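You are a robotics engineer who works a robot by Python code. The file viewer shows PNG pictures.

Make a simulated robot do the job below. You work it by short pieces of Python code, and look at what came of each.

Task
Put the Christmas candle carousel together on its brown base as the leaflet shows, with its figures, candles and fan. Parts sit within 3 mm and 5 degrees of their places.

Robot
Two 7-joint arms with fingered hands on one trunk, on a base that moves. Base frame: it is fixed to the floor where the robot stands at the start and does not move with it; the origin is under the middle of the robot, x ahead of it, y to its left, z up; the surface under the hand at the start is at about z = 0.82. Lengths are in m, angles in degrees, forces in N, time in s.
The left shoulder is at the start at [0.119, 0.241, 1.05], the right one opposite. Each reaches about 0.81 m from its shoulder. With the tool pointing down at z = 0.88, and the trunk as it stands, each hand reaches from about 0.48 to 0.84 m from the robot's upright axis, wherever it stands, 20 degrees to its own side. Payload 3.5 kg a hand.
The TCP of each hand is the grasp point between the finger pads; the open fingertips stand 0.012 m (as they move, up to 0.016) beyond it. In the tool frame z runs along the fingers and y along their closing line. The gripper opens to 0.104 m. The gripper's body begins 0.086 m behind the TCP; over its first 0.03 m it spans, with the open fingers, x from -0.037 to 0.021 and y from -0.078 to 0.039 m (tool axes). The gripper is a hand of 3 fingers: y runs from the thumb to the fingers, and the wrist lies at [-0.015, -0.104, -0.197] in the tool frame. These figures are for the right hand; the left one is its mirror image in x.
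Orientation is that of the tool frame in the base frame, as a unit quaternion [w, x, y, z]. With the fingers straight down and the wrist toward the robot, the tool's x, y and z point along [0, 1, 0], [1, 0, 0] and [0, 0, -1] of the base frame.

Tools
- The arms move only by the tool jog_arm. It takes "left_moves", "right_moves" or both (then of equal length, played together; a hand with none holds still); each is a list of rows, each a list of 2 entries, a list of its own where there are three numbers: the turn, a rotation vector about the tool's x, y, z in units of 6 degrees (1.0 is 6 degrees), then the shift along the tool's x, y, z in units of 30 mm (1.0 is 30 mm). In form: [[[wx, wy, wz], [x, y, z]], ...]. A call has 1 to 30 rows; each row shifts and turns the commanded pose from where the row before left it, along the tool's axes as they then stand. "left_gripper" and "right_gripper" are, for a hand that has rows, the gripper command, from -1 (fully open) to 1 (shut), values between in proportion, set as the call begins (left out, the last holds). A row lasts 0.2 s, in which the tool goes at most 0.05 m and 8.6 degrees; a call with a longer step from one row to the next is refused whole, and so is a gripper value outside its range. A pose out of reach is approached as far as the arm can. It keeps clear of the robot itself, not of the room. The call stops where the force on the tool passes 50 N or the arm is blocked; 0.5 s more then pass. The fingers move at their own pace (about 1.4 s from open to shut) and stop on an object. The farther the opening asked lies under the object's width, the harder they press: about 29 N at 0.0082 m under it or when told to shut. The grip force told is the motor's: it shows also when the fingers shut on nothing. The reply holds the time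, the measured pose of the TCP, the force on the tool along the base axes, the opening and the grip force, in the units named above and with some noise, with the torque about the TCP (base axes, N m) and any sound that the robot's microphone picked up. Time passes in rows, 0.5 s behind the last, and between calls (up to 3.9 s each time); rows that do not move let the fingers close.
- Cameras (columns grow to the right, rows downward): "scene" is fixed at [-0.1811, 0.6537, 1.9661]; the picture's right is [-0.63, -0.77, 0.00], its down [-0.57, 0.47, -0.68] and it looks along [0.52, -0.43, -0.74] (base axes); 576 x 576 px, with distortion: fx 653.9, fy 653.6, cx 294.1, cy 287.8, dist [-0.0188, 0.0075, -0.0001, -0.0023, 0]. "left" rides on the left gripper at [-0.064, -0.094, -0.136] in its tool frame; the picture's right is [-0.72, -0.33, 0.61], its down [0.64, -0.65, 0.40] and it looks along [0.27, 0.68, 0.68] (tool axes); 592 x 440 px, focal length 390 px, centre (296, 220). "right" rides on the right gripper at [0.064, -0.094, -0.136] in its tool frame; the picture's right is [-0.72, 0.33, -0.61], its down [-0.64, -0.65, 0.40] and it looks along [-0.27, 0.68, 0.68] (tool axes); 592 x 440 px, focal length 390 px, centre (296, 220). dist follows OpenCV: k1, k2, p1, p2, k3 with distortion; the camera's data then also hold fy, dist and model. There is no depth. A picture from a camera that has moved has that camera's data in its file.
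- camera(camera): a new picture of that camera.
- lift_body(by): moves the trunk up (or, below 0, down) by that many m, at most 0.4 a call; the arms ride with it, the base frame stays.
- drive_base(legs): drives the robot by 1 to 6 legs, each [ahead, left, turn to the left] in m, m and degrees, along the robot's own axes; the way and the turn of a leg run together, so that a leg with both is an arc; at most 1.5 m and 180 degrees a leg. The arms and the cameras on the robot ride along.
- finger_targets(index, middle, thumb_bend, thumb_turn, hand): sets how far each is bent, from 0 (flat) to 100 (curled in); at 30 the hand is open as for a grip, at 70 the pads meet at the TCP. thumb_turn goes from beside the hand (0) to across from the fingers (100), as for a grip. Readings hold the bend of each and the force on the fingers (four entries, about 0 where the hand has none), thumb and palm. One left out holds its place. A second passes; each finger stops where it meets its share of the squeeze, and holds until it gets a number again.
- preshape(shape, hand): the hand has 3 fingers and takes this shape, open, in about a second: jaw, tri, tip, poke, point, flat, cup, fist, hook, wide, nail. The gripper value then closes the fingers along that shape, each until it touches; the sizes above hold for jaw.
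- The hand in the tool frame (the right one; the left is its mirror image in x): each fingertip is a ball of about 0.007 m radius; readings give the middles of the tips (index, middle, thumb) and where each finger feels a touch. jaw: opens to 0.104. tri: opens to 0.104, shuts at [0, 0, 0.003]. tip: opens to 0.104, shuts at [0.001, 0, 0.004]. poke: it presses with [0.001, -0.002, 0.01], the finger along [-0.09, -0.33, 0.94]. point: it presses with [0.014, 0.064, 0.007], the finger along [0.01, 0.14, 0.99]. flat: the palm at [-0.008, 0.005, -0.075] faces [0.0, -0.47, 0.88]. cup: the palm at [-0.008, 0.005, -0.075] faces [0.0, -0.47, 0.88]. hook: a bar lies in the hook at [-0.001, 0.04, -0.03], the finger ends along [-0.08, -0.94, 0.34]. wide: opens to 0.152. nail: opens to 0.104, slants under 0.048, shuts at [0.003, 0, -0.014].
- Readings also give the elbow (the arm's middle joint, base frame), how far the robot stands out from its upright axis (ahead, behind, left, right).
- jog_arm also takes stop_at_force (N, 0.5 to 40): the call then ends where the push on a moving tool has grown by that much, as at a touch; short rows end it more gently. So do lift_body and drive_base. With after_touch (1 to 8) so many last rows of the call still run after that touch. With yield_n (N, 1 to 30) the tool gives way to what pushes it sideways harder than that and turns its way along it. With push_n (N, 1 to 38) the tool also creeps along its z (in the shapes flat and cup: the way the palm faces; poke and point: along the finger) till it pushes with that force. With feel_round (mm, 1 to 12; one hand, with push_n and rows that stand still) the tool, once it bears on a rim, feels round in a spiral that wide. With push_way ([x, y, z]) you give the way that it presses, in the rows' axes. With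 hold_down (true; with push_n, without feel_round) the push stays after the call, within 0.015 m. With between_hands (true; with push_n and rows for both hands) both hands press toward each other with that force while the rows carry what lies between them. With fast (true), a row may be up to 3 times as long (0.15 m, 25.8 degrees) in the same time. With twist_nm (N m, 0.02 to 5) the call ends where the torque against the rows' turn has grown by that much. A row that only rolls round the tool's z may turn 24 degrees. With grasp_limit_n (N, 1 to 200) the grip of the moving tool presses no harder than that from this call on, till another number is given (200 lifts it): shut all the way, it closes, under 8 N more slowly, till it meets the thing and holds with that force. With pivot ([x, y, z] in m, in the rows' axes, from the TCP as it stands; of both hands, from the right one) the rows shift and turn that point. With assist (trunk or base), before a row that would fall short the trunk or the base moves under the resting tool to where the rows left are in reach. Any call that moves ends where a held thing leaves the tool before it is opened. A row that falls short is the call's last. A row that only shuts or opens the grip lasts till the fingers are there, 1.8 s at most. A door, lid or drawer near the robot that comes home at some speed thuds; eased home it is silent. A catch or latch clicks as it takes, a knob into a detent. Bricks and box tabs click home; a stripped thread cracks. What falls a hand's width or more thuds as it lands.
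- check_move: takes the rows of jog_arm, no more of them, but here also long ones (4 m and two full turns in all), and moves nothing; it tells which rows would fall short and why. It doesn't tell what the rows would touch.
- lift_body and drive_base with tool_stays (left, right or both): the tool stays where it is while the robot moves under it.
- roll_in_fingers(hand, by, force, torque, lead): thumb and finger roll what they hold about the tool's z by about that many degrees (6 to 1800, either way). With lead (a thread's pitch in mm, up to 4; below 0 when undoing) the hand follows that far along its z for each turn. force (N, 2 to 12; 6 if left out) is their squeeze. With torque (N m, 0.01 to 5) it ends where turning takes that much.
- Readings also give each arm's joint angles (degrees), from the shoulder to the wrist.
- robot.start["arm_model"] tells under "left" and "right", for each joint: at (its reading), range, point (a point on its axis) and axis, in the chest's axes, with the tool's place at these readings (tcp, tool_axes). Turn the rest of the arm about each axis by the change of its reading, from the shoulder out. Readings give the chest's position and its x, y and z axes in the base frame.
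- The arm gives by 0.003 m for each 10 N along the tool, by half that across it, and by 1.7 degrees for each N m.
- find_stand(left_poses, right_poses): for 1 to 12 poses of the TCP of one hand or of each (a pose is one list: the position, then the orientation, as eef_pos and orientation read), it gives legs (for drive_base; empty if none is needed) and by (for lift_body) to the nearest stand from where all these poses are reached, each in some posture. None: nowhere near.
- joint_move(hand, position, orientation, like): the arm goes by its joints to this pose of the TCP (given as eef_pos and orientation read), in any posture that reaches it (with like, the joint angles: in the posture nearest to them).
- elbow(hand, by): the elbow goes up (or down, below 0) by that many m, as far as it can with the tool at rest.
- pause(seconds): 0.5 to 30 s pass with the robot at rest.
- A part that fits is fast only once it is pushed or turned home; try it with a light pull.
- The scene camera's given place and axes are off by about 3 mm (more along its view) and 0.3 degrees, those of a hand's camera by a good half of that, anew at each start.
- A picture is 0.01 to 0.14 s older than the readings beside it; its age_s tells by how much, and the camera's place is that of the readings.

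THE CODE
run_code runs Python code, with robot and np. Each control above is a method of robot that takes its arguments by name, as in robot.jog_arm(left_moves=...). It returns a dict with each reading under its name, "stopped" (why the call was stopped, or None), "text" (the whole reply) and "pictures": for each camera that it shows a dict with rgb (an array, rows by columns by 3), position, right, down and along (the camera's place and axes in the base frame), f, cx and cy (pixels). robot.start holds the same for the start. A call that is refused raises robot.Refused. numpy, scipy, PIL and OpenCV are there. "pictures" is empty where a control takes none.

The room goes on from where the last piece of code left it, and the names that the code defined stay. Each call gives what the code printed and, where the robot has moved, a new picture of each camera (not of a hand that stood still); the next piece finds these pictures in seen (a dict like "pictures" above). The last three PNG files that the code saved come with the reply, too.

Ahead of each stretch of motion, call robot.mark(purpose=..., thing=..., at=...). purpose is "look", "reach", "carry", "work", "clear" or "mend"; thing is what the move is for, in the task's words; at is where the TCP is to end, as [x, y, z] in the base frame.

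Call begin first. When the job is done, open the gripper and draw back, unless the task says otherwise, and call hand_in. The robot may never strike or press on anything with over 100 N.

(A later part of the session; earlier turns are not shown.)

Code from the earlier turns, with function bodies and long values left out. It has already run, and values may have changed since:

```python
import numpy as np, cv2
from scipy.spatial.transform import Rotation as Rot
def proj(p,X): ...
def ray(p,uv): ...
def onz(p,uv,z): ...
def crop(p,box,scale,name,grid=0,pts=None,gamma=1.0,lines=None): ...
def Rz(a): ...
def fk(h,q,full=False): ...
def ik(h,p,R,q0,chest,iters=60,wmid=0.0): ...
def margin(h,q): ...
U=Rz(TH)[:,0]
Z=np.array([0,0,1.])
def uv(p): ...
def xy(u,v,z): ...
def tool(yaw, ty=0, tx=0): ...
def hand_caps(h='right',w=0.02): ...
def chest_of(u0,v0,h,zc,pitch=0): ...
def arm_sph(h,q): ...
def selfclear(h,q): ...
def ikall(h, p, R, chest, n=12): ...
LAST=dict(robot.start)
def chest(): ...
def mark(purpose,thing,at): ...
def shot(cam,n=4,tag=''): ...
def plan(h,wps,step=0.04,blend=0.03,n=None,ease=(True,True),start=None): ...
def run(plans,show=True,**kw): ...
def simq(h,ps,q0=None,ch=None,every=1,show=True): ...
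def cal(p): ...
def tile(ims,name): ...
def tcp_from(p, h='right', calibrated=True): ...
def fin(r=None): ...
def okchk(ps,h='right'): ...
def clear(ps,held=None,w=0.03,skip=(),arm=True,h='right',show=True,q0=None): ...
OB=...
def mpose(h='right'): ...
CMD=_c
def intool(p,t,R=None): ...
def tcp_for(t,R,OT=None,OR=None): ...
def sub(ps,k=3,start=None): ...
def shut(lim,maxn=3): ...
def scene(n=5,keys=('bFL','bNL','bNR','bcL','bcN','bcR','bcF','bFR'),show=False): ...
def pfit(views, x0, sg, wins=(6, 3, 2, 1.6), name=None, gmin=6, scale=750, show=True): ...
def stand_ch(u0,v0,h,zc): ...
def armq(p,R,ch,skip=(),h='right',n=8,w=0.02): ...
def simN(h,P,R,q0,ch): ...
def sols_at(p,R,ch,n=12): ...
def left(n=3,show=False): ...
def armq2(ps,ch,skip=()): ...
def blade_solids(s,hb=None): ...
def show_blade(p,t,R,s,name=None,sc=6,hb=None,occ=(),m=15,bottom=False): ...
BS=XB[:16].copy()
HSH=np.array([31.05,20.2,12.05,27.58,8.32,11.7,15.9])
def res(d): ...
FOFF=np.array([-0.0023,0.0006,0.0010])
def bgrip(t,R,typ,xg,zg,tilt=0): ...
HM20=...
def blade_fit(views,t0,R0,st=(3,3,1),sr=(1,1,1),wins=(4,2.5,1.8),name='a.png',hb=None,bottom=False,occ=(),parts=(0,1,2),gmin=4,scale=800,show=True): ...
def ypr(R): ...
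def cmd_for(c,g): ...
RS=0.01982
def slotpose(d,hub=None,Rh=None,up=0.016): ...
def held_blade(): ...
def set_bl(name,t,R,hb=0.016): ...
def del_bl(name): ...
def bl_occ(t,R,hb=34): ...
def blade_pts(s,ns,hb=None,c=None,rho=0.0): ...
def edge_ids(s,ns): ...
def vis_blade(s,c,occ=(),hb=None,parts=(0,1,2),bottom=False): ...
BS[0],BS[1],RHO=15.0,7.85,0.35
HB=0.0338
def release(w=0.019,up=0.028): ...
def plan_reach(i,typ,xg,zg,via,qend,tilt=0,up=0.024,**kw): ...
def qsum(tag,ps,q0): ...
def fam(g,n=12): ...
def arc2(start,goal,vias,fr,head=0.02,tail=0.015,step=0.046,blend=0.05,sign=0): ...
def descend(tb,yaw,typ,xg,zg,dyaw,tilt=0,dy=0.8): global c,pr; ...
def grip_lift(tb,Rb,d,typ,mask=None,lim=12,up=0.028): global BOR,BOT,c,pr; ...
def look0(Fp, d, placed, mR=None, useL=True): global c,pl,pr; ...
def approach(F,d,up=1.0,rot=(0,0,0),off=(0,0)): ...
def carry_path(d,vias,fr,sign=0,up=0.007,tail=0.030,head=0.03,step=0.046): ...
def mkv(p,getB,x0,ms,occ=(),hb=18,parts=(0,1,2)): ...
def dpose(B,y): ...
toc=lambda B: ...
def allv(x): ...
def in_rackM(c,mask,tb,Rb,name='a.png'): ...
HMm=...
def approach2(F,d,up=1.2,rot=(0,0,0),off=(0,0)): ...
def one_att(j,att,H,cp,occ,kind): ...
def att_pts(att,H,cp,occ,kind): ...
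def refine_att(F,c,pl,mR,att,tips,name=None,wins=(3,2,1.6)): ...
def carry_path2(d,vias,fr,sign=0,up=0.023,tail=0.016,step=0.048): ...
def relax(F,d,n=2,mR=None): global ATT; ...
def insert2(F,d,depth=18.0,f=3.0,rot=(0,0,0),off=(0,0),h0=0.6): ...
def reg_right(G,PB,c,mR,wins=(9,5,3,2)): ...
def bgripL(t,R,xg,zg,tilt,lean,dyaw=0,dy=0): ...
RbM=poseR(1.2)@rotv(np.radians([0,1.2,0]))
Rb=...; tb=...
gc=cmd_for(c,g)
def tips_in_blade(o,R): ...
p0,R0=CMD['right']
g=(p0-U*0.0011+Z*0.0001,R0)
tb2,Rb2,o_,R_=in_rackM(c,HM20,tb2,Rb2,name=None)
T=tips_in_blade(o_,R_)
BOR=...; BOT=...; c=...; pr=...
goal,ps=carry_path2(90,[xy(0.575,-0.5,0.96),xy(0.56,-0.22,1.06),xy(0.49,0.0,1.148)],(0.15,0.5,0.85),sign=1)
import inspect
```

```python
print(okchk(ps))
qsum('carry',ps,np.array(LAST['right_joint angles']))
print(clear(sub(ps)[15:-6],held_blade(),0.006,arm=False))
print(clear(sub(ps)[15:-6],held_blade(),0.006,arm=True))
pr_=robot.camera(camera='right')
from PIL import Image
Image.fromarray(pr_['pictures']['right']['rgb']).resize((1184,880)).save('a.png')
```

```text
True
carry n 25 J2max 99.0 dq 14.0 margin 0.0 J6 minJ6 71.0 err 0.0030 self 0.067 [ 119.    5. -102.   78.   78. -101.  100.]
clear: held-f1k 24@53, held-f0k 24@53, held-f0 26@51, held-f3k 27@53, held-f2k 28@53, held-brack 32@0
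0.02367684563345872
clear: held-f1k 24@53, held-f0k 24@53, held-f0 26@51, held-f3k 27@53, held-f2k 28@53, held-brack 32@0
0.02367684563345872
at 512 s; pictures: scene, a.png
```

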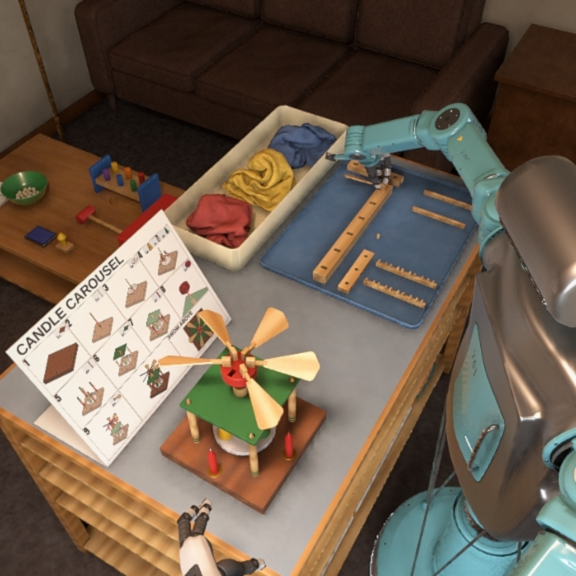

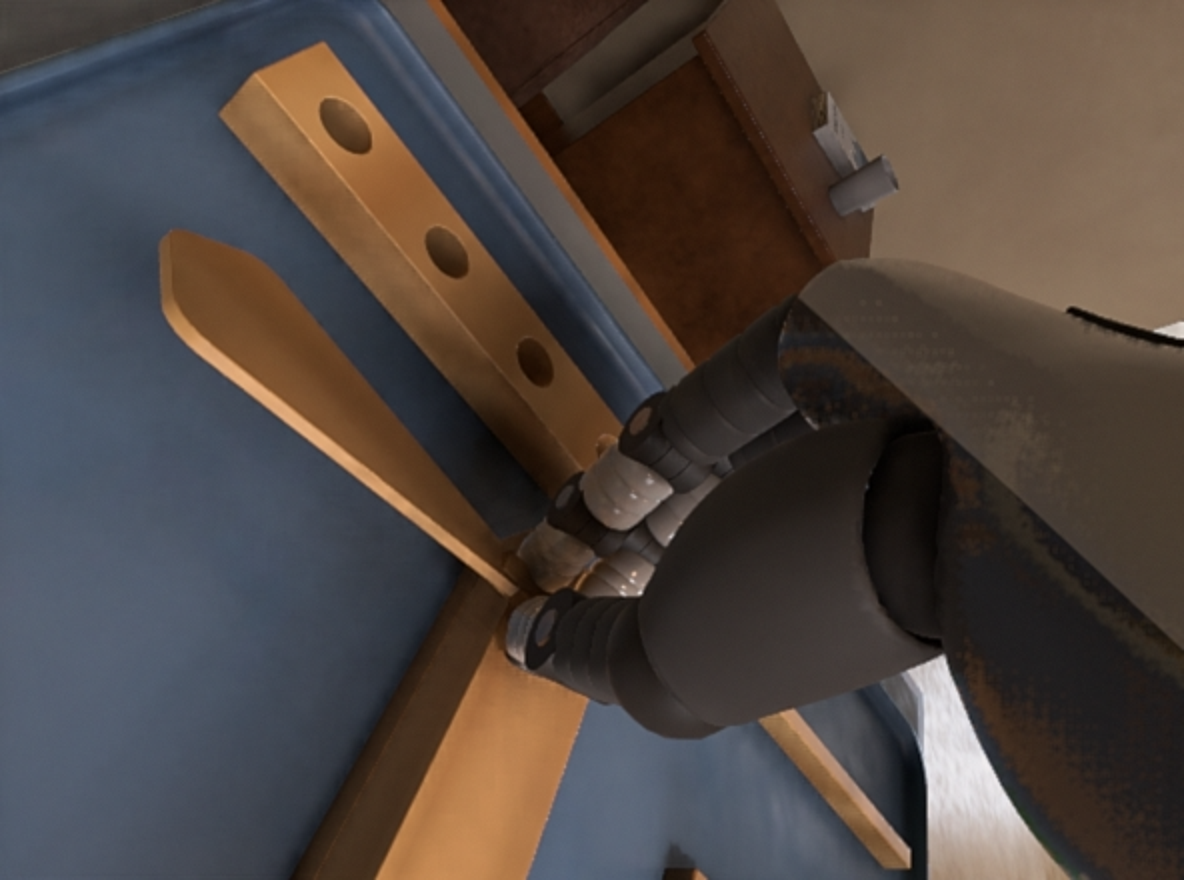

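```python
img0=pr_['pictures']['right']['rgb'].copy()
mark('carry','blade',goal[0])
r=run({'right':ps[:4]}); fin()
img1=robot.camera(camera='right')['pictures']['right']['rgb']
a=np.concatenate([img0[90:400,50:380],img1[90:400,50:380]],1)
Image.fromarray(a).resize((a.shape[1]*3,a.shape[0]*3),Image.BICUBIC).save('a.png')
print({k:LAST[k] for k in ['right_finger forces','right_touch','right_gripper_width','right_fingertips']})
```

```text
t=513.2 stopped=None
  right uv [ 0.5634 -0.63    0.8971] F [0.0, -0.2, -0.3] M [-0.03, 0.01, -0.01] w 0.0018 gf 12.0 q [93.1, 93.9, -115.2, 62.8, 62.4, -77.1, 96.8]
  >> right joints allow a turn about the tool's z of: [30.0, -110.0]
   right n 4 meas-cmd mm [-0.4  0.2  0.1] deg [-0.12 -0.03  0.09]
  tips [[0.0068, 0.0065, 0.0044], [-0.0099, 0.0088, 0.0037], [-0.0003, -0.0087, 0.0027]] ff [7.8, 3.8, 0.0, 0.0, 11.7, 0.0] bend [70.0, 68.0, 70.0, 100.0] touch [[0.0067, 0.0027, 0.0039], [-0.0116, 0.0045, 0.0038], [-0.0001, -0.0036, 0.004]]
{'right_finger forces': [7.8, 3.8, 0.0, 0.0, 11.7, 0.0], 'right_touch': [[0.0067, 0.0027, 0.0039], [-0.0116, 0.0045, 0.0038], [-0.0001, -0.0036, 0.004]], 'right_gripper_width': 0.0018, 'right_fingertips': [[0.0068, 0.0065, 0.0044], [-0.0099, 0.0088, 0.0037], [-0.0003, -0.0087, 0.0027]]}
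at 513 s; pictures: scene, right, a.png
```

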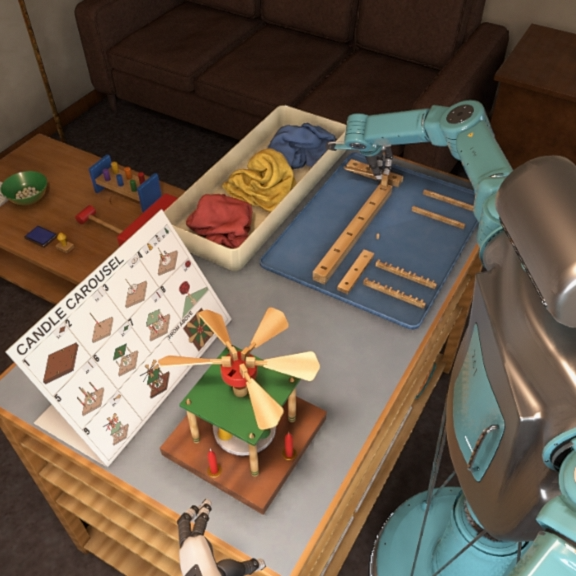

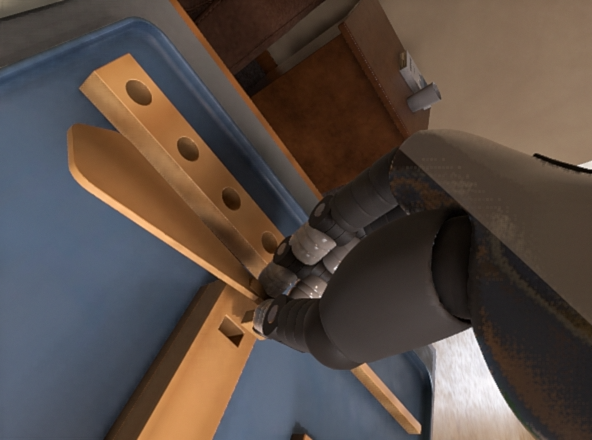

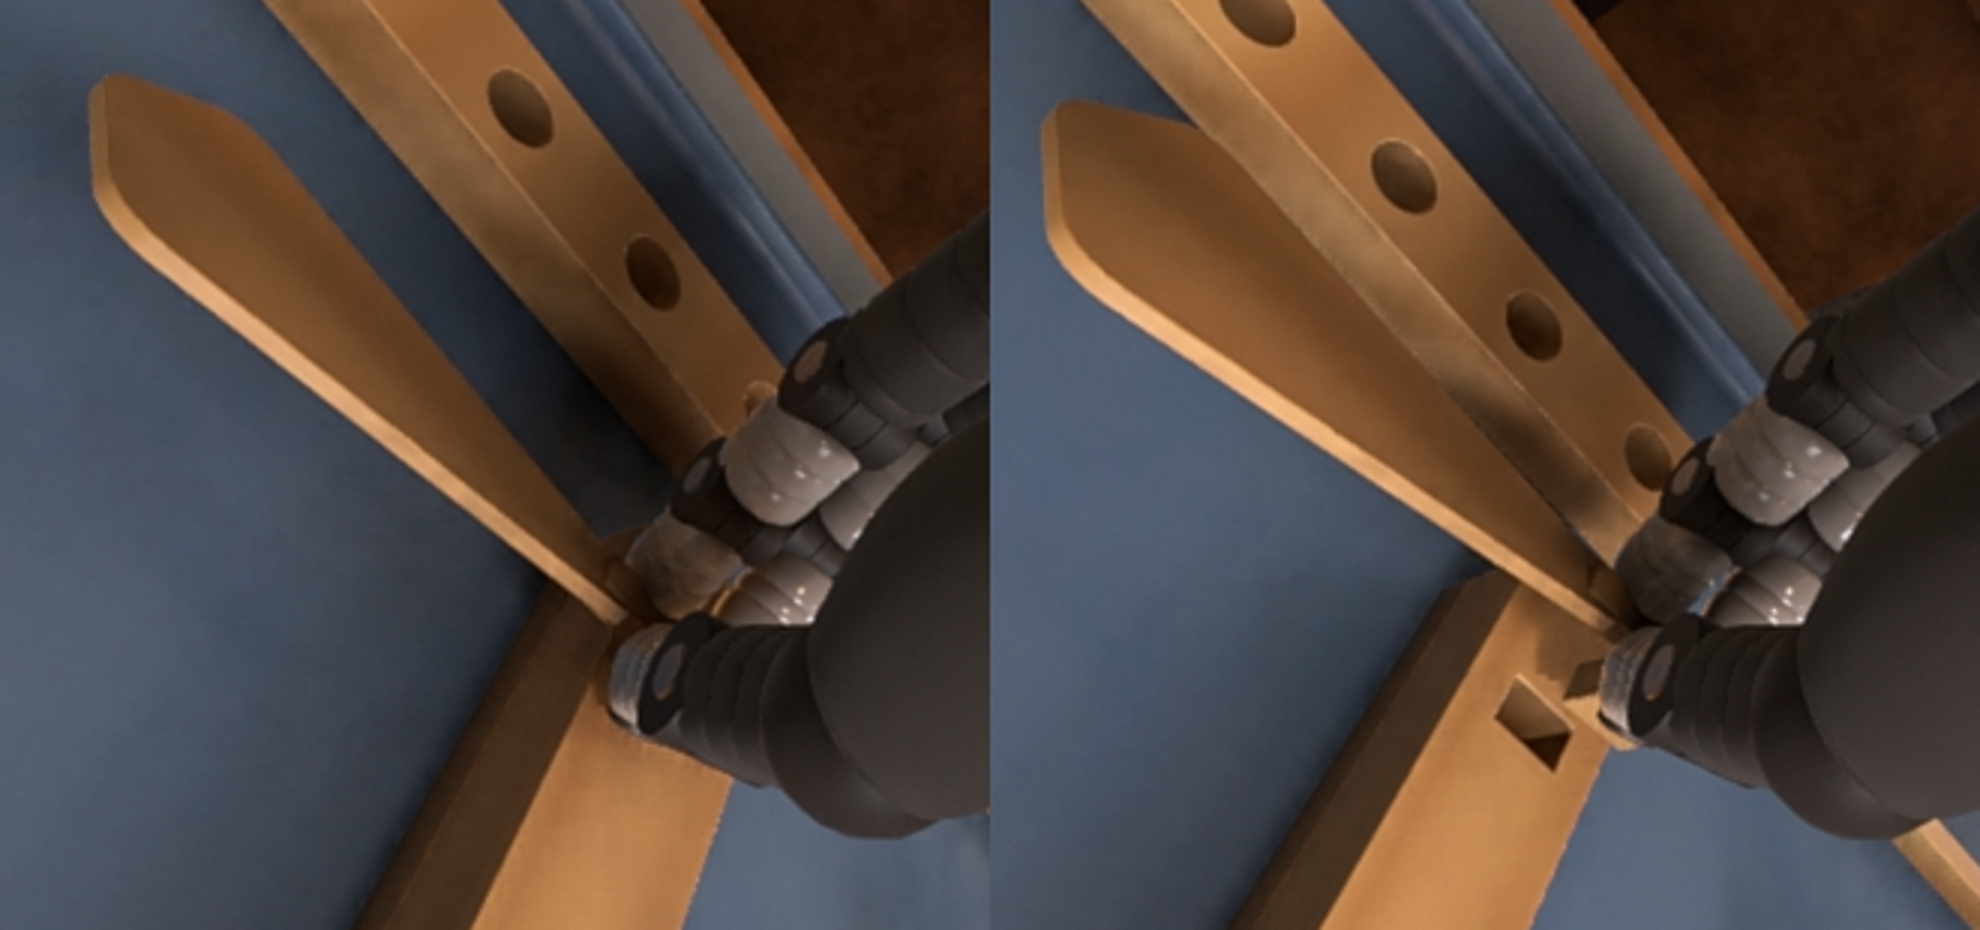

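```python
import dis,io
def brief(f):
    out=[]
    for i in dis.get_instructions(f):
        if i.opname in('CACHE','RESUME','PUSH_NULL','PRECALL','POP_TOP'): continue
        a=i.argrepr if i.argrepr else (str(i.arg) if i.arg is not None else '')
        if i.opname.startswith('LOAD'): out.append(a.replace('NULL + ','').replace('NULL|self + ','.'))
        else: out.append('<%s %s>'%(i.opname.replace('_FAST','').replace('BINARY_','').lower(),a))
    print(' '.join(out))
brief(look0)
print()
brief(in_rackM)
```

```text
<make_cell H> <make_cell ok> <make_cell ref> shot + NULL 'right' 4 <call 2> <store_global pr> cal + NULL pr <call 1> <store_global c> tcp_from + NULL c <call 1> <unpack_sequence 2> <store_store pt, Rt> mR <pop_jump_if_not_none to L1> HMc <jump_forward to L2> mR <store_load mR, Fp> 'H' <subscr > <store_deref H> pt, Rt Fp 'ot' <subscr > <op @> <op +> Rt, Fp 'oR' <subscr > <op @> <build_tuple 2> <store Bc> H 1 <subscr > T c 'position' <subscr > H 0 <subscr > <op -> <op @> <store_deref ref> hubpts + NULL c <build_list 1> H <list_extend 1> ref <list_append 1> <call_intrinsic_1 INTRINSIC_LIST_TO_TUPLE> <call_function_ex 0> <unpack_sequence 2> <store_store P, T> np ones + NULL|self len + NULL P <call 1> bool <call 2> <store_deref ok> bl_occ + NULL <build_list 0> Bc <list_extend 1> 34 <list_append 1> <call_intrinsic_1 INTRINSIC_LIST_TO_TUPLE> <call_function_ex 0> placed <get_iter > t_ R_ o <swap 4> <build_list 0> <swap 2> <get_iter > <for_iter to L6> <unpack_sequence 2> <store_store t_, R_> bl_occ + NULL t_, R_ 18 <call 3> <get_iter > <get_iter > <for_iter to L5> <store_load o, o> <list_append 3> <jump_backward to L4> <end_for > <jump_backward to L3> <end_for > <swap 4> <store o> <store R_> <store t_> <op +> <get_iter > <for_iter to L8> <store o> ok hidden + NULL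 P c 'position' <subscr > o -0.002 <call 4> <unary_invert > <op &=> <store_deref ok> <jump_backward to L7> <end_for > H ok ref <build_tuple 3> <code object fn at 0x7fa089c02640, file "code347", line 10> <make_function > <set_function_attribute closure> <store fn> pfit + NULL c fn, mR <build_tuple 3> <build_list 1> np zeros + NULL|self 4 <call 1> <build_list 0> (2, 2, 2, 2) <list_extend 1> (8, 5, 3, 2) ('wins',) <call_kw 4> <unpack_sequence 2> <store_store x, sd> dict + NULL Fp <call 1> <store Fq> np r_ x None 3 <slice > 0 0 0 <build_tuple 4> <subscr > Fq 'cam' <store_subscr > H 0 <subscr > Rz + NULL x 3 <subscr > <call 1> H 1 <subscr > <op @> <build_tuple 2> Fq 'H' <store_subscr > blade_fit + NULL c mR <build_tuple 2> <build_list 1> <build_list 1> Bc <list_extend 1> <call_intrinsic_1 INTRINSIC_LIST_TO_TUPLE> (0.7, 0.7, 0.7) (2, 2, 2) 33.8 True (10, 6, 3, 2) None ('st', 'sr', 'hb', 'bottom', 'wins', 'name') <build_const_key_map 6> <call_function_ex 1> <unpack_sequence 2> <store t> <store R> intool + NULL c t R <call 3> <unpack_sequence 2> Fq 'ot' <store_subscr > Fq 'oR' <store_subscr > look + NULL Fq d None placed, mR useL ('mR', 'useL') <call_kw 6> <return_value > <swap 2> <swap 4> <store o> <store R_> <store t_> <reraise 0>

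rack_fit + NULL c, tb Z 0.0189 <op *> <op -> U 0.0015 <op *> <op -> mask (0.015, 0.09) ('mask', 'vr') <call_kw 4> <store_load tr, c> 'position' <subscr > tb <op -> <store_load d, tb> d, d 2 <subscr > <op /> tr 2 <subscr > 0.0189 <op +> tb 2 <subscr > <op -> <op *> <op +> <store t0> blade_fit + NULL c, mask <build_tuple 2> <build_list 1> t0, Rb (1.5, 1.5, 0.4) (1.5, 1, 1.5) 17 name (5, 3, 1.8) ('st', 'sr', 'hb', 'name', 'wins') <call_kw 8> <unpack_sequence 2> <store_store t, R> intool + NULL c, t R <call 3> <unpack_sequence 2> <store_store o, oR> print + NULL 'in hand' o FOFF <op -> 1000 <op *> round + NULL|self 2 <call 1> Rot from_matrix + NULL|self oR (0, 0) <subscr > 0 <compare_op bool(<)> <pop_jump_if_false to L1> np diag + NULL|self <build_list 0> (-1, 1, -1.0) <list_extend 1> <call 1> <jump_forward to L2> np diag + NULL|self <build_list 0> (1, -1, -1.0) <list_extend 1> <call 1> oR <op @> <call 1> as_euler + NULL|self 'ZYX' True ('degrees',) <call_kw 2> round + NULL|self 2 <call 1> <call 3> t, R o, oR <build_tuple 4> <return_value >
at 513 s; pictures: none, as the robot has not moved
```

```python
pr=shot('right',4); c=cal(pr); pt,Rt=tcp_from(c)
t0=pt+Rt@BOT; R0=Rt@BOR
# pivot about the pinch (x=10mm) by a trial yaw
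best=[]
for yaw in (0,3,6,9):
    piv=t0+R0@np.array([0.011,0,-0.006])
    Rr=Rz(yaw) if abs(Rz(90)[0,0])<1e-6 else Rz(np.radians(yaw))
    t1=piv+Rr@(t0-piv); R1=Rr@R0
    t,R=blade_fit([(c,HMm)],t1,R1,st=(0.8,0.8,0.8),sr=(4,4,4),hb=33.8,bottom=True,wins=(10,6,3,2),name=None)
    o,oR=intool(c,t,R)
    print(yaw,((o-FOFF)*1e3).round(2),Rot.from_matrix(np.diag([1,-1,-1.])@oR).as_euler('ZYX',degrees=True).round(2))
    best.append((t,R,o,oR))
print('old',((BOT-FOFF)*1e3).round(2),Rot.from_matrix(np.diag([1,-1,-1.])@BOR).as_euler('ZYX',degrees=True).round(2))
t,R,o,oR=best[2]
tips_in_blade(o,oR)
t,R=blade_fit([(c,HMm)],t,R,st=(0.8,0.8,0.8),sr=(4,4,4),hb=33.8,bottom=True,wins=(3,2),name='a.png')
```

```text
pfit med 0.11 n [83]
blade [ 0.5499 -0.63    0.9008] yaw/pitch/roll [ 4.95  1.75 -3.31] sd [0.06 0.09 0.13 0.14 0.17 0.15]
0 [-11.7   -0.64  -1.46] [ 2.65 -9.6  -0.78]
  pfit med 0.11 n [82]
blade [ 0.5499 -0.6301  0.9007] yaw/pitch/roll [ 4.96  1.74 -3.31] sd [0.06 0.09 0.12 0.14 0.16 0.15]
3 [-11.71  -0.63  -1.45] [ 2.67 -9.61 -0.78]
  pfit med 0.35 n [85]
blade [ 0.5517 -0.6318  0.8974] yaw/pitch/roll [ 0.4   8.37 -7.66] sd [0.15 0.15 0.14 0.18 0.26 0.18]
6 [-9.34  1.01  1.54] [-1.56 -2.75 -4.27]
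  pfit med 0.29 n [84]
blade [ 0.5517 -0.6319  0.8974] yaw/pitch/roll [ 0.52  8.33 -7.75] sd [0.15 0.15 0.15 0.18 0.26 0.18]
9 [-9.37  1.08  1.57] [-1.44 -2.8  -4.39]
old [-11.71  -0.55  -1.57] [-0.58 -9.63  1.37]
tips (index,middle,thumb) in blade frame
 [[16.1 -4.8 -4. ]
 [-0.5 -7.6 -2.7]
 [ 8.7 10.  -0.8]]
  pfit med 0.46 n [84]
blade [ 0.5529 -0.6317  0.8971] yaw/pitch/roll [-1.32 10.51 -8.71] sd [0.16 0.18 0.19 0.17 0.24 0.18]
at 513 s; pictures: a.png
```

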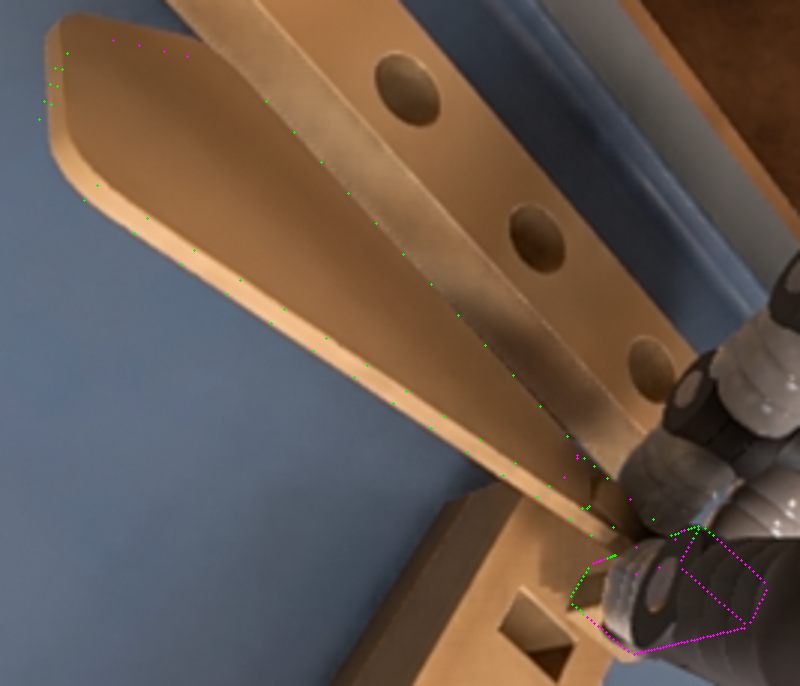

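```python
t,R,o,oR=best[0]
tips_in_blade(o,oR)
t,R=blade_fit([(c,HMm)],t,R,st=(0.8,0.8,0.8),sr=(4,4,4),hb=33.8,bottom=True,wins=(3,2),name='a.png')
BOT,BOR=intool(c,t,R)
brief(carry_path2)
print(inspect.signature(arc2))
print(HB)
```

```text
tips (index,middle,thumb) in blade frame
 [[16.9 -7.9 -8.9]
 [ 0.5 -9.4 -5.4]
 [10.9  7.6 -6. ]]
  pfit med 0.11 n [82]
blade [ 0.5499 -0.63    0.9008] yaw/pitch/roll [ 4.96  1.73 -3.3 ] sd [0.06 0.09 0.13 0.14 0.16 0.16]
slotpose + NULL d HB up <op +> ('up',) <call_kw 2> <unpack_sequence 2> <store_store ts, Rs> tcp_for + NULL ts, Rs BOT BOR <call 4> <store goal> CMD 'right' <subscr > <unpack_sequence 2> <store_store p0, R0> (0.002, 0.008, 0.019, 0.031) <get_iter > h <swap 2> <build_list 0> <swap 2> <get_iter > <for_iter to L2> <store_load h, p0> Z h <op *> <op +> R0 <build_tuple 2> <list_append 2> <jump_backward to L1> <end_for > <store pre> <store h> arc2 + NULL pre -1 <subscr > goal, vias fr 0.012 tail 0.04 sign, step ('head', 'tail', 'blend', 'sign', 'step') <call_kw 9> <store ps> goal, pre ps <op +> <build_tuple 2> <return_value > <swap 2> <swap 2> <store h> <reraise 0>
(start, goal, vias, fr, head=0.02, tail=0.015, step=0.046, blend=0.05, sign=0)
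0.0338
at 513 s; pictures: a.png
```

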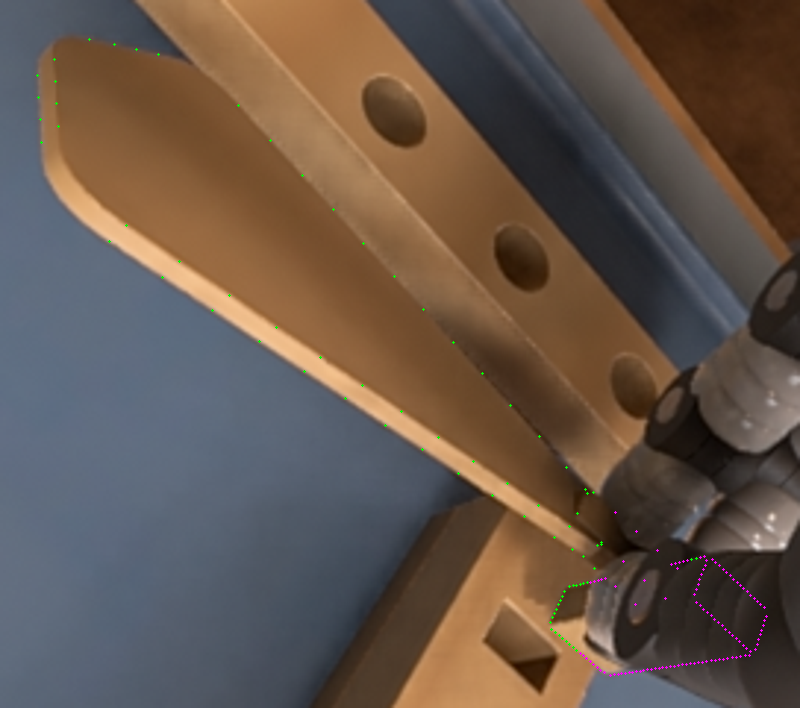

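```python
ts,Rs=slotpose(90,up=HB+0.023)
goal=tcp_for(ts,Rs,BOT,BOR)
ps=arc2(CMD['right'],goal,[xy(0.575,-0.5,0.96),xy(0.56,-0.22,1.06),xy(0.49,0.0,1.148)],(0.15,0.5,0.85),head=0.012,tail=0.016,blend=0.04,sign=1,step=0.048)
ok=okchk(ps); print(ok,len(ps))
qsum('carry',ps,np.array(LAST['right_joint angles']))
cl=clear(sub(ps)[3:-6],held_blade(),0.006,arm=False)
print(uv(goal[0]))
if ok and cl>0.015:
    mark('carry','blade',goal[0])
    r=run({'right':ps}); fin()
```

```text
True 21
carry n 21 J2max 99.0 dq 16.0 margin 0.0 J6 minJ6 81.0 err 0.0030 self 0.066 [ 119.    4. -102.   75.   80. -101.  100.]
clear: held-f1k 24@53, held-f0k 24@53, held-f0 26@51, held-f3k 27@53, held-f2k 28@53, held-brack 32@0
[0.4664 0.1934 1.113 ]
t=515.5 stopped=stopped in row 10 (right hand): the held thing left the tool; the commanded pose is now the measured one
  right uv [ 0.5652 -0.3253  1.022 ] F [0.9, 0.3, -0.6] M [0.02, -0.01, 0.04] w 0.0 gf 11.7 q [99.2, 86.0, -91.6, 114.4, 58.8, -115.2, 107.2]
  >> right joints allow a turn about the tool's z of: [0.0, -220.0] | heard: thud, thud | stopped in row 10 (right hand): the held thing left the tool; the commanded pose is now the measured one
   right n 21 meas-cmd mm [  98.6 -519.7  -91.2] deg [ -3.61  -0.19 -53.04]
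   (resync)
  tips [[0.0064, 0.0043, 0.0038], [-0.01, 0.0049, 0.0022], [0.0, -0.0026, 0.002]] ff [0.1, 0.0, 0.1, 0.0, 0.0, 0.0] bend [70.0, 71.0, 72.0, 100.0] touch None
at 516 s; pictures: scene, right
```

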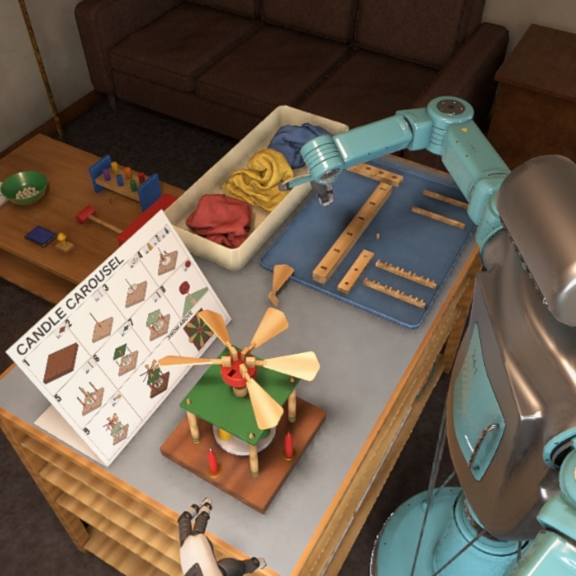

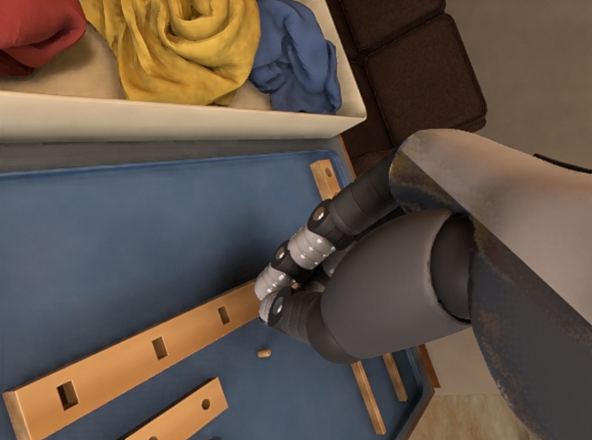

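```python
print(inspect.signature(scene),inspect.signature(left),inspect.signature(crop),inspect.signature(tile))
pS=shot('scene',6)
plf=shot('left',4)
im=Image.fromarray(np.clip(pS['rgb'],0,255).astype(np.uint8))
im.crop((220,220,360,360)).resize((1120,1120),Image.BICUBIC).save('a.png')
Image.fromarray(np.clip(plf['rgb'],0,255).astype(np.uint8)).resize((1184,880),Image.BICUBIC).save('b.png')
```

```text
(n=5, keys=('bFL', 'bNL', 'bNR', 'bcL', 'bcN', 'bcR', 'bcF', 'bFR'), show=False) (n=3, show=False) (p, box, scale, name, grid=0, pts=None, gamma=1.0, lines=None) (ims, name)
at 516 s; pictures: a.png, b.png
```

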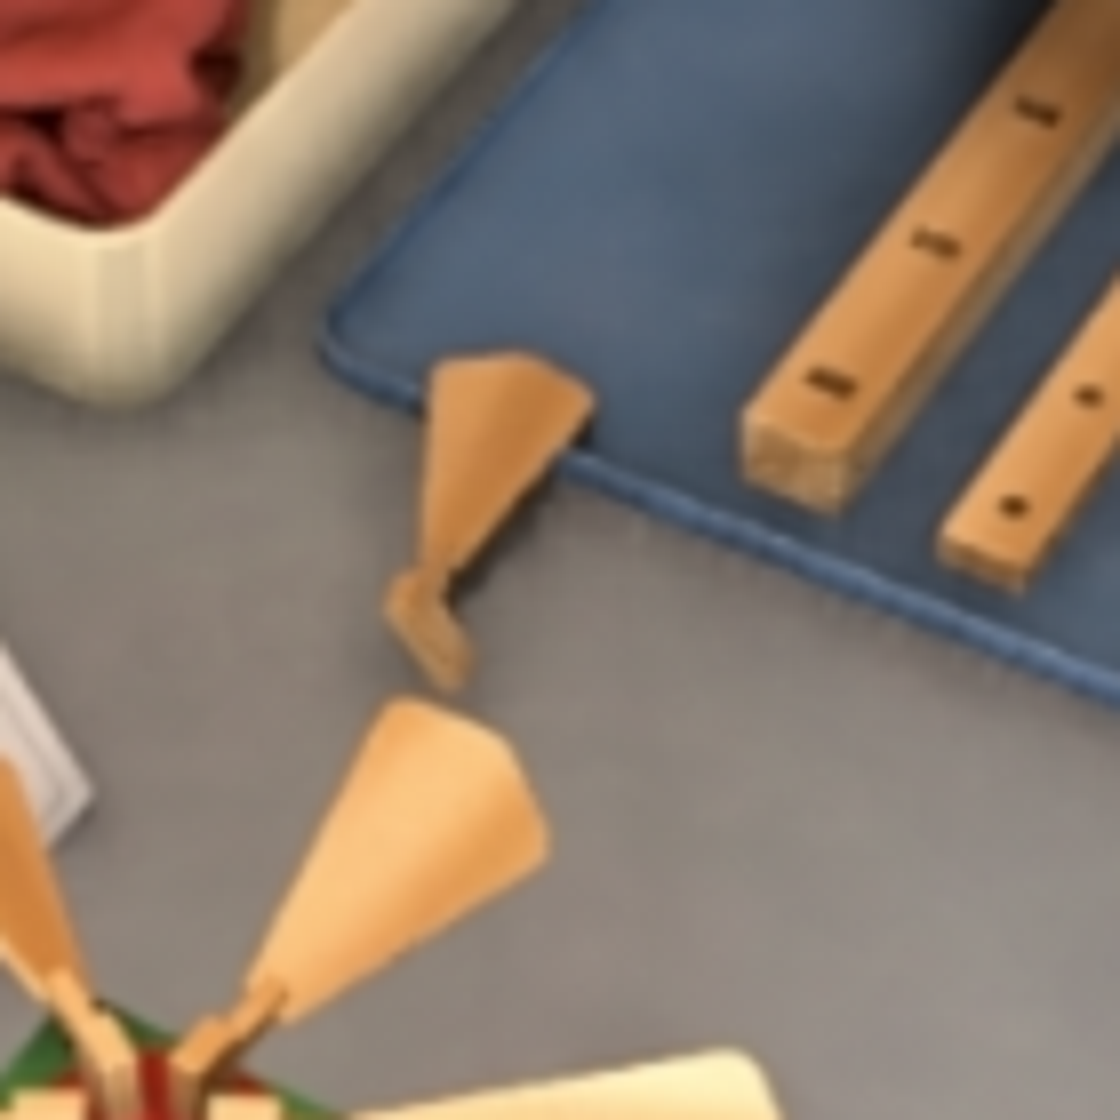

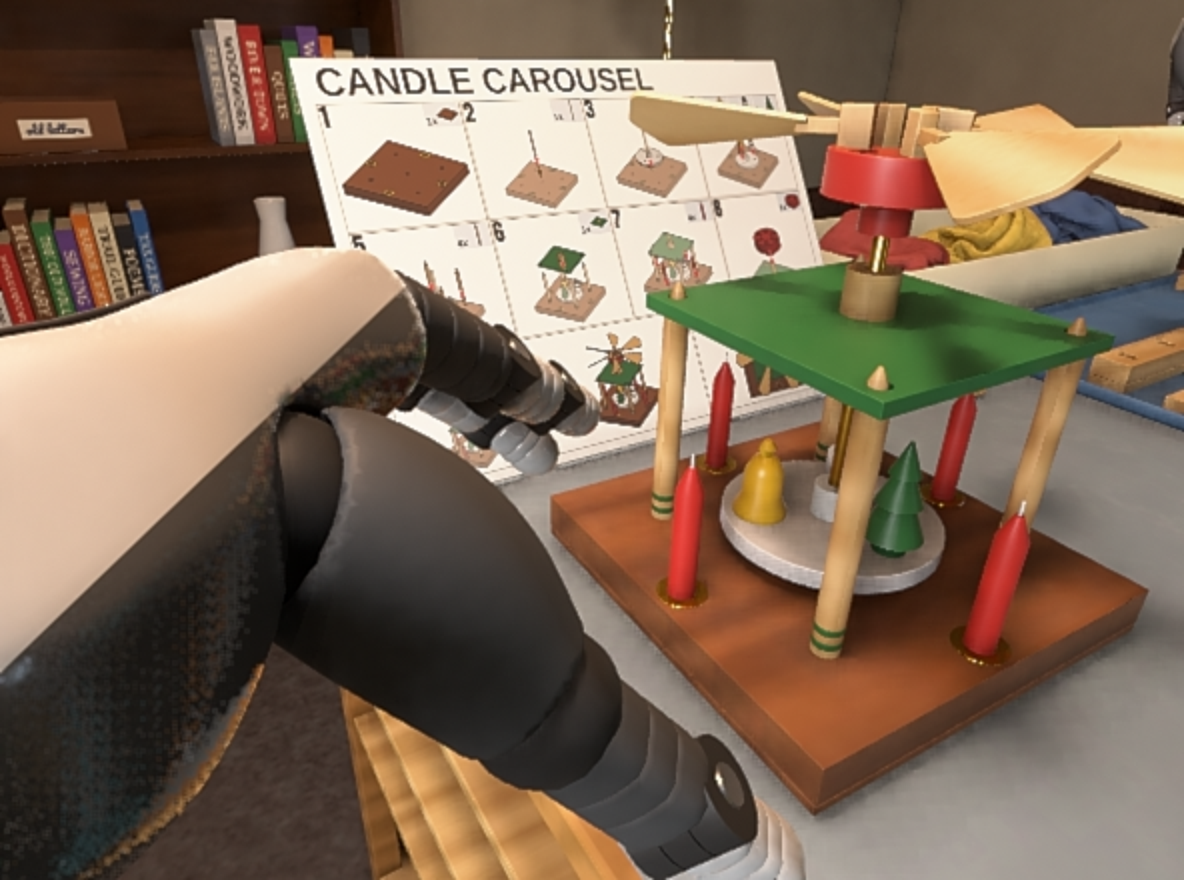

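```python
print('BS',BS,'RHO',RHO,'RS',RS,'HSH',HSH,'FOFF',FOFF)
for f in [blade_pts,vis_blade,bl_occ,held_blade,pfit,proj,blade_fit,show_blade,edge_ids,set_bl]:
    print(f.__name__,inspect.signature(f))
brief(blade_pts); print()
brief(bl_occ); print()
brief(held_blade)
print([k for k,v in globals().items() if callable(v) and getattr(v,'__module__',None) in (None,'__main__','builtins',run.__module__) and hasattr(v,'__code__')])
```

```text
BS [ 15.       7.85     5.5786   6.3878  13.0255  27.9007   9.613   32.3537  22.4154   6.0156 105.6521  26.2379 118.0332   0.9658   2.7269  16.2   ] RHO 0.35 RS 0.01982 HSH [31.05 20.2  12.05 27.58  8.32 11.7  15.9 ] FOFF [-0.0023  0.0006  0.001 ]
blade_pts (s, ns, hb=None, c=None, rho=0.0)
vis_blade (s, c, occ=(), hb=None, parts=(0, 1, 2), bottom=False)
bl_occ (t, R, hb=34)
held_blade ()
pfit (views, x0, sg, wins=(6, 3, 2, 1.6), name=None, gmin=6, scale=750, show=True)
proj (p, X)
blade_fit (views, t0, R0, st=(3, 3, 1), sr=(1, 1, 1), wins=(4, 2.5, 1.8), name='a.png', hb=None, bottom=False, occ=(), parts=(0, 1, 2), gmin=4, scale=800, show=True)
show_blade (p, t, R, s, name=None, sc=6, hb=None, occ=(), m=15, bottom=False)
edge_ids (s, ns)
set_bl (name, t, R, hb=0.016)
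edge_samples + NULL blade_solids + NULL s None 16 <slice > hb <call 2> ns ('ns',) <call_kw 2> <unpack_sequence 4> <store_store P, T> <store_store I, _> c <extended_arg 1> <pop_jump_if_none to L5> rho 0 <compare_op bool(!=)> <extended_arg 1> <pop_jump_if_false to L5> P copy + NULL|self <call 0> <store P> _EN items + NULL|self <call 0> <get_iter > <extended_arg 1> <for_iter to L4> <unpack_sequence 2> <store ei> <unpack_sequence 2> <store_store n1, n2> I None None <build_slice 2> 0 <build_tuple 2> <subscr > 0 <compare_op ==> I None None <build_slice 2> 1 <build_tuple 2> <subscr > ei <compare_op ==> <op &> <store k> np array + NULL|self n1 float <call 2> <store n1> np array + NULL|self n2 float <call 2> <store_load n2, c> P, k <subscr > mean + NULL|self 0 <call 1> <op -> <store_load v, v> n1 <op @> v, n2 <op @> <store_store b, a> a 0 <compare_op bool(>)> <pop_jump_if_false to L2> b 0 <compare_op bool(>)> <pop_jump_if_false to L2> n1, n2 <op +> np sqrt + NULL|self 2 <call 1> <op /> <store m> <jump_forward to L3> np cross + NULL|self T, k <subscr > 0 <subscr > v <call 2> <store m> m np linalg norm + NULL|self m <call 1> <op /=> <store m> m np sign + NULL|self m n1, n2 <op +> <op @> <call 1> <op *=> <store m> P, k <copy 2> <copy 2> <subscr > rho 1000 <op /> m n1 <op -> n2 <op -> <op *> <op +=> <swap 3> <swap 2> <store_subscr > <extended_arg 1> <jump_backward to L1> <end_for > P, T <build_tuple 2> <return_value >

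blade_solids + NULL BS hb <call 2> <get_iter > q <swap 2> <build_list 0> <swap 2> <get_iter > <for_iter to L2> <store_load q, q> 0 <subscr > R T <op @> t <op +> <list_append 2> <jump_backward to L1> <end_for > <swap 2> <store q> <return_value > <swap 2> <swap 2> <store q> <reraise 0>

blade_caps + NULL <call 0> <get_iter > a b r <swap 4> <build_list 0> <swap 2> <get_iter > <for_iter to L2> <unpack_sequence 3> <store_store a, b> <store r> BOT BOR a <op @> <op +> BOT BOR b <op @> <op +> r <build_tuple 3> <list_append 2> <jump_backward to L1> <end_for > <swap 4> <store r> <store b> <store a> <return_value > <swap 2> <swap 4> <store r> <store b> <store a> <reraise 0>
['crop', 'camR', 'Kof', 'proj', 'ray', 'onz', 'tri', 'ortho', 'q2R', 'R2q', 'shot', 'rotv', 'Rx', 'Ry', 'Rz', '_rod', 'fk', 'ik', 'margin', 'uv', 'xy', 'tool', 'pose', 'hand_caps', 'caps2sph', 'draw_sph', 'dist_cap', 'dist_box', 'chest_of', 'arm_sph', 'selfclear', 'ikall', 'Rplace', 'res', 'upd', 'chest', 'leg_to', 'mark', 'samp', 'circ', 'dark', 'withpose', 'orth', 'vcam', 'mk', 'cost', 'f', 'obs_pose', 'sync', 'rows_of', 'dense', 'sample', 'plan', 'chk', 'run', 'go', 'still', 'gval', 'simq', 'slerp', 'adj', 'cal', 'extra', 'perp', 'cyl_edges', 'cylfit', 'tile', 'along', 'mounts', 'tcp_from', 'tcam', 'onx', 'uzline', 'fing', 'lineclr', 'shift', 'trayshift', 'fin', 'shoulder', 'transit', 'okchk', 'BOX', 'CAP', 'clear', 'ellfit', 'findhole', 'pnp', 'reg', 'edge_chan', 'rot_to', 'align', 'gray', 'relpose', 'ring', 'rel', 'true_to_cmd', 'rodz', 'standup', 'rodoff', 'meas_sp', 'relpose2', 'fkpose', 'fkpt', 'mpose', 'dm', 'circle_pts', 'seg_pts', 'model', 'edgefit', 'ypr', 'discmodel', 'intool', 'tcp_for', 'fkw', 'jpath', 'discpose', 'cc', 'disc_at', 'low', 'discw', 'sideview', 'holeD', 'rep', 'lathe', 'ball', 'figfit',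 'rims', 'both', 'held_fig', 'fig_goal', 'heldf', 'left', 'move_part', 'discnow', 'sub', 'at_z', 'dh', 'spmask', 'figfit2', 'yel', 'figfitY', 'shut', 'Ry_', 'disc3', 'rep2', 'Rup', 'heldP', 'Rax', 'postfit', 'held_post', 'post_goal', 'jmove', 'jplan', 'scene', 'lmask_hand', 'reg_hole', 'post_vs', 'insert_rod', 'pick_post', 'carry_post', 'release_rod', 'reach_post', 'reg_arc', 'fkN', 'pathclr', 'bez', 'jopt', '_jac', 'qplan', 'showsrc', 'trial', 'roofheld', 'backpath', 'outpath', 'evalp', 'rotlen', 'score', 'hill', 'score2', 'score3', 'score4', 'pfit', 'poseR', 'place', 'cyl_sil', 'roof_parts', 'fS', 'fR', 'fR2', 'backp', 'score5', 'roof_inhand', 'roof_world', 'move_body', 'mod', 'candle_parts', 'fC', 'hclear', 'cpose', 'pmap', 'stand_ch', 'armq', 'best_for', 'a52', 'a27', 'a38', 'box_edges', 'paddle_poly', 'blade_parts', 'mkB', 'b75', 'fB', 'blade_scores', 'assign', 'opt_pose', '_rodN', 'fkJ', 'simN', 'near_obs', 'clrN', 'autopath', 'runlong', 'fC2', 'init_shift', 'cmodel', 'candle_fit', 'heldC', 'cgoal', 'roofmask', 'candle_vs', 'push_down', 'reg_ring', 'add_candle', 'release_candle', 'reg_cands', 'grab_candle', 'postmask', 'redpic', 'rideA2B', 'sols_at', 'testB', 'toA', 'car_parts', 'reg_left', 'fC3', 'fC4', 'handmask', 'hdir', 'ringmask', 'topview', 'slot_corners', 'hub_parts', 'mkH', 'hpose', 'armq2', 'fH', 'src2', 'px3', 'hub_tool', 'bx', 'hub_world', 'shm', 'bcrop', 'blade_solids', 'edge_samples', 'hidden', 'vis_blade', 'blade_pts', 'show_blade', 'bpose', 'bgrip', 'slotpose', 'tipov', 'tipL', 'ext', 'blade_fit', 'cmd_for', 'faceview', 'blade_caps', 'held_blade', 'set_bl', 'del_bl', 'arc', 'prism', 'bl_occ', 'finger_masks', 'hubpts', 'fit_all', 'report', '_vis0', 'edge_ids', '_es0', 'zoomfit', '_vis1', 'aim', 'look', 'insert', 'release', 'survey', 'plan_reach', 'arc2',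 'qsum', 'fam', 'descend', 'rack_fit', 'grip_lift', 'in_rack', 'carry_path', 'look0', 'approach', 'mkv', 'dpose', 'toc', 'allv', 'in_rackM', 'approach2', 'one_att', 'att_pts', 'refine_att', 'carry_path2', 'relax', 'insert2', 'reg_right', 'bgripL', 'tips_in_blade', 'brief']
at 516 s; pictures: none, as the robot has not moved
```

```python
S=blade_solids(BS,33.8)
for s_ in S:
    print(type(s_),len(s_)); print((np.array(s_[0])*1e3).round(1))
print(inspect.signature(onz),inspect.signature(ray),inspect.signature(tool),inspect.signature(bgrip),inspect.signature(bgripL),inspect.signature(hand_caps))
p=scene(6)
print(type(p), p.keys() if isinstance(p,dict) else None)
print(OB['tray'],OB['table'],OB['basket'],OB['brack'],OB['frack'])
```

```text
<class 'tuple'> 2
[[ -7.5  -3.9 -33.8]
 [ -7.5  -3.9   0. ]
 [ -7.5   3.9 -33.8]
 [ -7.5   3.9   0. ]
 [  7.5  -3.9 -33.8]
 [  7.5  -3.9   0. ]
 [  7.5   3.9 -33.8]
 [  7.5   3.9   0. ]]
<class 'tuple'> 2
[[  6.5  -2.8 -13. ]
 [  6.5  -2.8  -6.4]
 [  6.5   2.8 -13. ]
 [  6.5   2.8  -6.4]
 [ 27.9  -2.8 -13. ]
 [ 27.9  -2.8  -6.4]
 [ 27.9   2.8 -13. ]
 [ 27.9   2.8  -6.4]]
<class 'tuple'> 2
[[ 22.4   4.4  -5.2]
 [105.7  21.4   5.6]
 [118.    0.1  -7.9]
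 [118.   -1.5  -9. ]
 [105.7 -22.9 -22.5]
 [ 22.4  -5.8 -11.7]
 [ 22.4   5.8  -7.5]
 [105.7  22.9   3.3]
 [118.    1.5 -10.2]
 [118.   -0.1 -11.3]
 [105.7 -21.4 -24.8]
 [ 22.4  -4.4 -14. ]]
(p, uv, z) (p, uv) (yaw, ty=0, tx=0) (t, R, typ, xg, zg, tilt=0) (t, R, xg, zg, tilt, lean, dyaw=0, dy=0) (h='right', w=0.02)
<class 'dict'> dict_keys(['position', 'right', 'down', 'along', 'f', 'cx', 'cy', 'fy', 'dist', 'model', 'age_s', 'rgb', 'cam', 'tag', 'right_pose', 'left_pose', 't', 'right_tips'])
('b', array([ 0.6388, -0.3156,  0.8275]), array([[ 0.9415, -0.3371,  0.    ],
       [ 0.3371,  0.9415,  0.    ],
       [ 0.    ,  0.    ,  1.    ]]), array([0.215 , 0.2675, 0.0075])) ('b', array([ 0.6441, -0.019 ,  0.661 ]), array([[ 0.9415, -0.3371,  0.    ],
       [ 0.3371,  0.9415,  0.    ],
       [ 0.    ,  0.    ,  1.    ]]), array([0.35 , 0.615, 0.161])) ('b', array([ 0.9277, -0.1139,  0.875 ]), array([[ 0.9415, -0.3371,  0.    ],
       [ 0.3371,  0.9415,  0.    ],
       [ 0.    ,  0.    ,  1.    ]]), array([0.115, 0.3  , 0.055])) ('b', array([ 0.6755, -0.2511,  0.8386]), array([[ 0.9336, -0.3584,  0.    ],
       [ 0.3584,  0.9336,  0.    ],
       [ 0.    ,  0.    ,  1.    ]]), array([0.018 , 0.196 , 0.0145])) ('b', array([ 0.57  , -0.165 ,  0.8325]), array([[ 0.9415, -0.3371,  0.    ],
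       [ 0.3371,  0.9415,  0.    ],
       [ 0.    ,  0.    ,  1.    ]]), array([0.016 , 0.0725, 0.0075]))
at 516 s; pictures: none, as the robot has not moved
```

```python
from scipy.optimize import least_squares
pSc=p
def cp(x,y): return np.array([220+x/8-0.5,220+y/8-0.5])
obs=[cp(432,365),cp(520,352),cp(597,402),cp(435,580),cp(398,588),cp(455,682)]
for o_ in obs: print(uv(onz(pSc,o_,0.832)).round(4))
sols=[]
for flip in (0,1):
    A=np.array([105.7,22.1,4.5]);B=np.array([105.7,-22.1,-23.7])
    M=np.array([A if not flip else B,[118,0,-9.6],B if not flip else A,[22.4,0,-9.6],[0,0,0],[0,0,-33.8]])/1e3
    for roll in (-120,-60,0,60,120,180):
        o0=onz(pSc,obs[4],0.83); o1=onz(pSc,obs[1],0.84); d=(o1-o0)/np.linalg.norm(o1-o0)
        y=np.cross(Z,d); y/=np.linalg.norm(y); R0=np.c_[d,y,np.cross(d,y)]@Rot.from_euler('x',roll,degrees=True).as_matrix()
        def r_(x):
            R=Rot.from_rotvec(x[3:]).as_matrix()@R0; t=o0+x[:3]
            P=M@R.T+t
            e=(proj(pSc,P)-np.array(obs)).ravel()
            zz=(np.array(S[0][0])@R.T+t)[:,2].min()-0.822
            return np.r_[e,zz*1000]
        s=least_squares(r_,np.zeros(6))
        R=Rot.from_rotvec(s.x[3:]).as_matrix()@R0; t=o0+s.x[:3]
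        sols.append((s.cost,flip,t,R))
sols.sort(key=lambda a:a[0])
seen_=[]
for c_,f_,t,R in sols:
    if any(abs(c_-k)<1e-3 for k in seen_): continue
    seen_.append(c_)
    print(round(c_,2),f_,uv(t).round(4),ypr(R), 'vane z',(np.array(S[2][0])@R.T+t)[:6,2].round(3))
```

```text
[ 0.6602 -0.2547  0.832 ]
[ 0.6402 -0.2731  0.832 ]
[ 0.6093 -0.267   0.832 ]
[ 0.6128 -0.1807  0.832 ]
[ 0.6204 -0.1725  0.832 ]
[ 0.587  -0.1502  0.832 ]
2.03 0 [ 0.6076 -0.1532  0.8537] [-73.9817   3.6731 -29.9138] vane z [0.846 0.841 0.839 0.839 0.839 0.845]
124.27 1 [ 0.6034 -0.151   0.8243] [ -74.2048   -9.7803 -160.9133] vane z [0.832 0.83  0.852 0.853 0.871 0.841]
at 516 s; pictures: none, as the robot has not moved
```

```python
_,_,tD,RD=sols[0]
tD,RD=blade_fit([(pSc,None)],tD,RD,st=(3,3,1.0),sr=(3,3,3),hb=33.8,bottom=True,wins=(2.5,1.8,1.5),name='a.png',gmin=3)
print('lowest tenon z',(np.array(S[0][0])@RD.T+tD)[:,2].min(), 'vane z',(np.array(S[2][0])@RD.T+tD)[:,2].round(4))
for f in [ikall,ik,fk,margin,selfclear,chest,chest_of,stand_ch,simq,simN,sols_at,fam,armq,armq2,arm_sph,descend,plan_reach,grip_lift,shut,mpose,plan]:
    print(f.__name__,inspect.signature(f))
brief(bgrip); print(); brief(bgripL); print(); brief(ikall); print(); brief(qsum)
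for j in robot.start['arm_model']['right']['joints'] if 'joints' in robot.start['arm_model']['right'] else robot.start['arm_model']['right'].items(): print(j)
```

```text
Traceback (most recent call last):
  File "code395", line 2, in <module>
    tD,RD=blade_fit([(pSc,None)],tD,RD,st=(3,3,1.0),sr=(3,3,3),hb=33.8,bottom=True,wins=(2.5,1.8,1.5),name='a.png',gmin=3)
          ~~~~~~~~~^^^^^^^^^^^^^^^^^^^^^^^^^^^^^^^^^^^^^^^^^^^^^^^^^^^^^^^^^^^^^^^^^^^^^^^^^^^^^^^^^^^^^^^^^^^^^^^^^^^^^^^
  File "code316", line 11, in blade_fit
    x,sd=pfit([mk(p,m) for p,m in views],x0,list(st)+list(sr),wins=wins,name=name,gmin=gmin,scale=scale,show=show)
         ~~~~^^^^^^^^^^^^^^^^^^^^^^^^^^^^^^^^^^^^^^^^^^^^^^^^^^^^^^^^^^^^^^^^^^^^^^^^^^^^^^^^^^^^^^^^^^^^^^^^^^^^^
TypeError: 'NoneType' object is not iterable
at 516 s; pictures: none, as the robot has not moved
```

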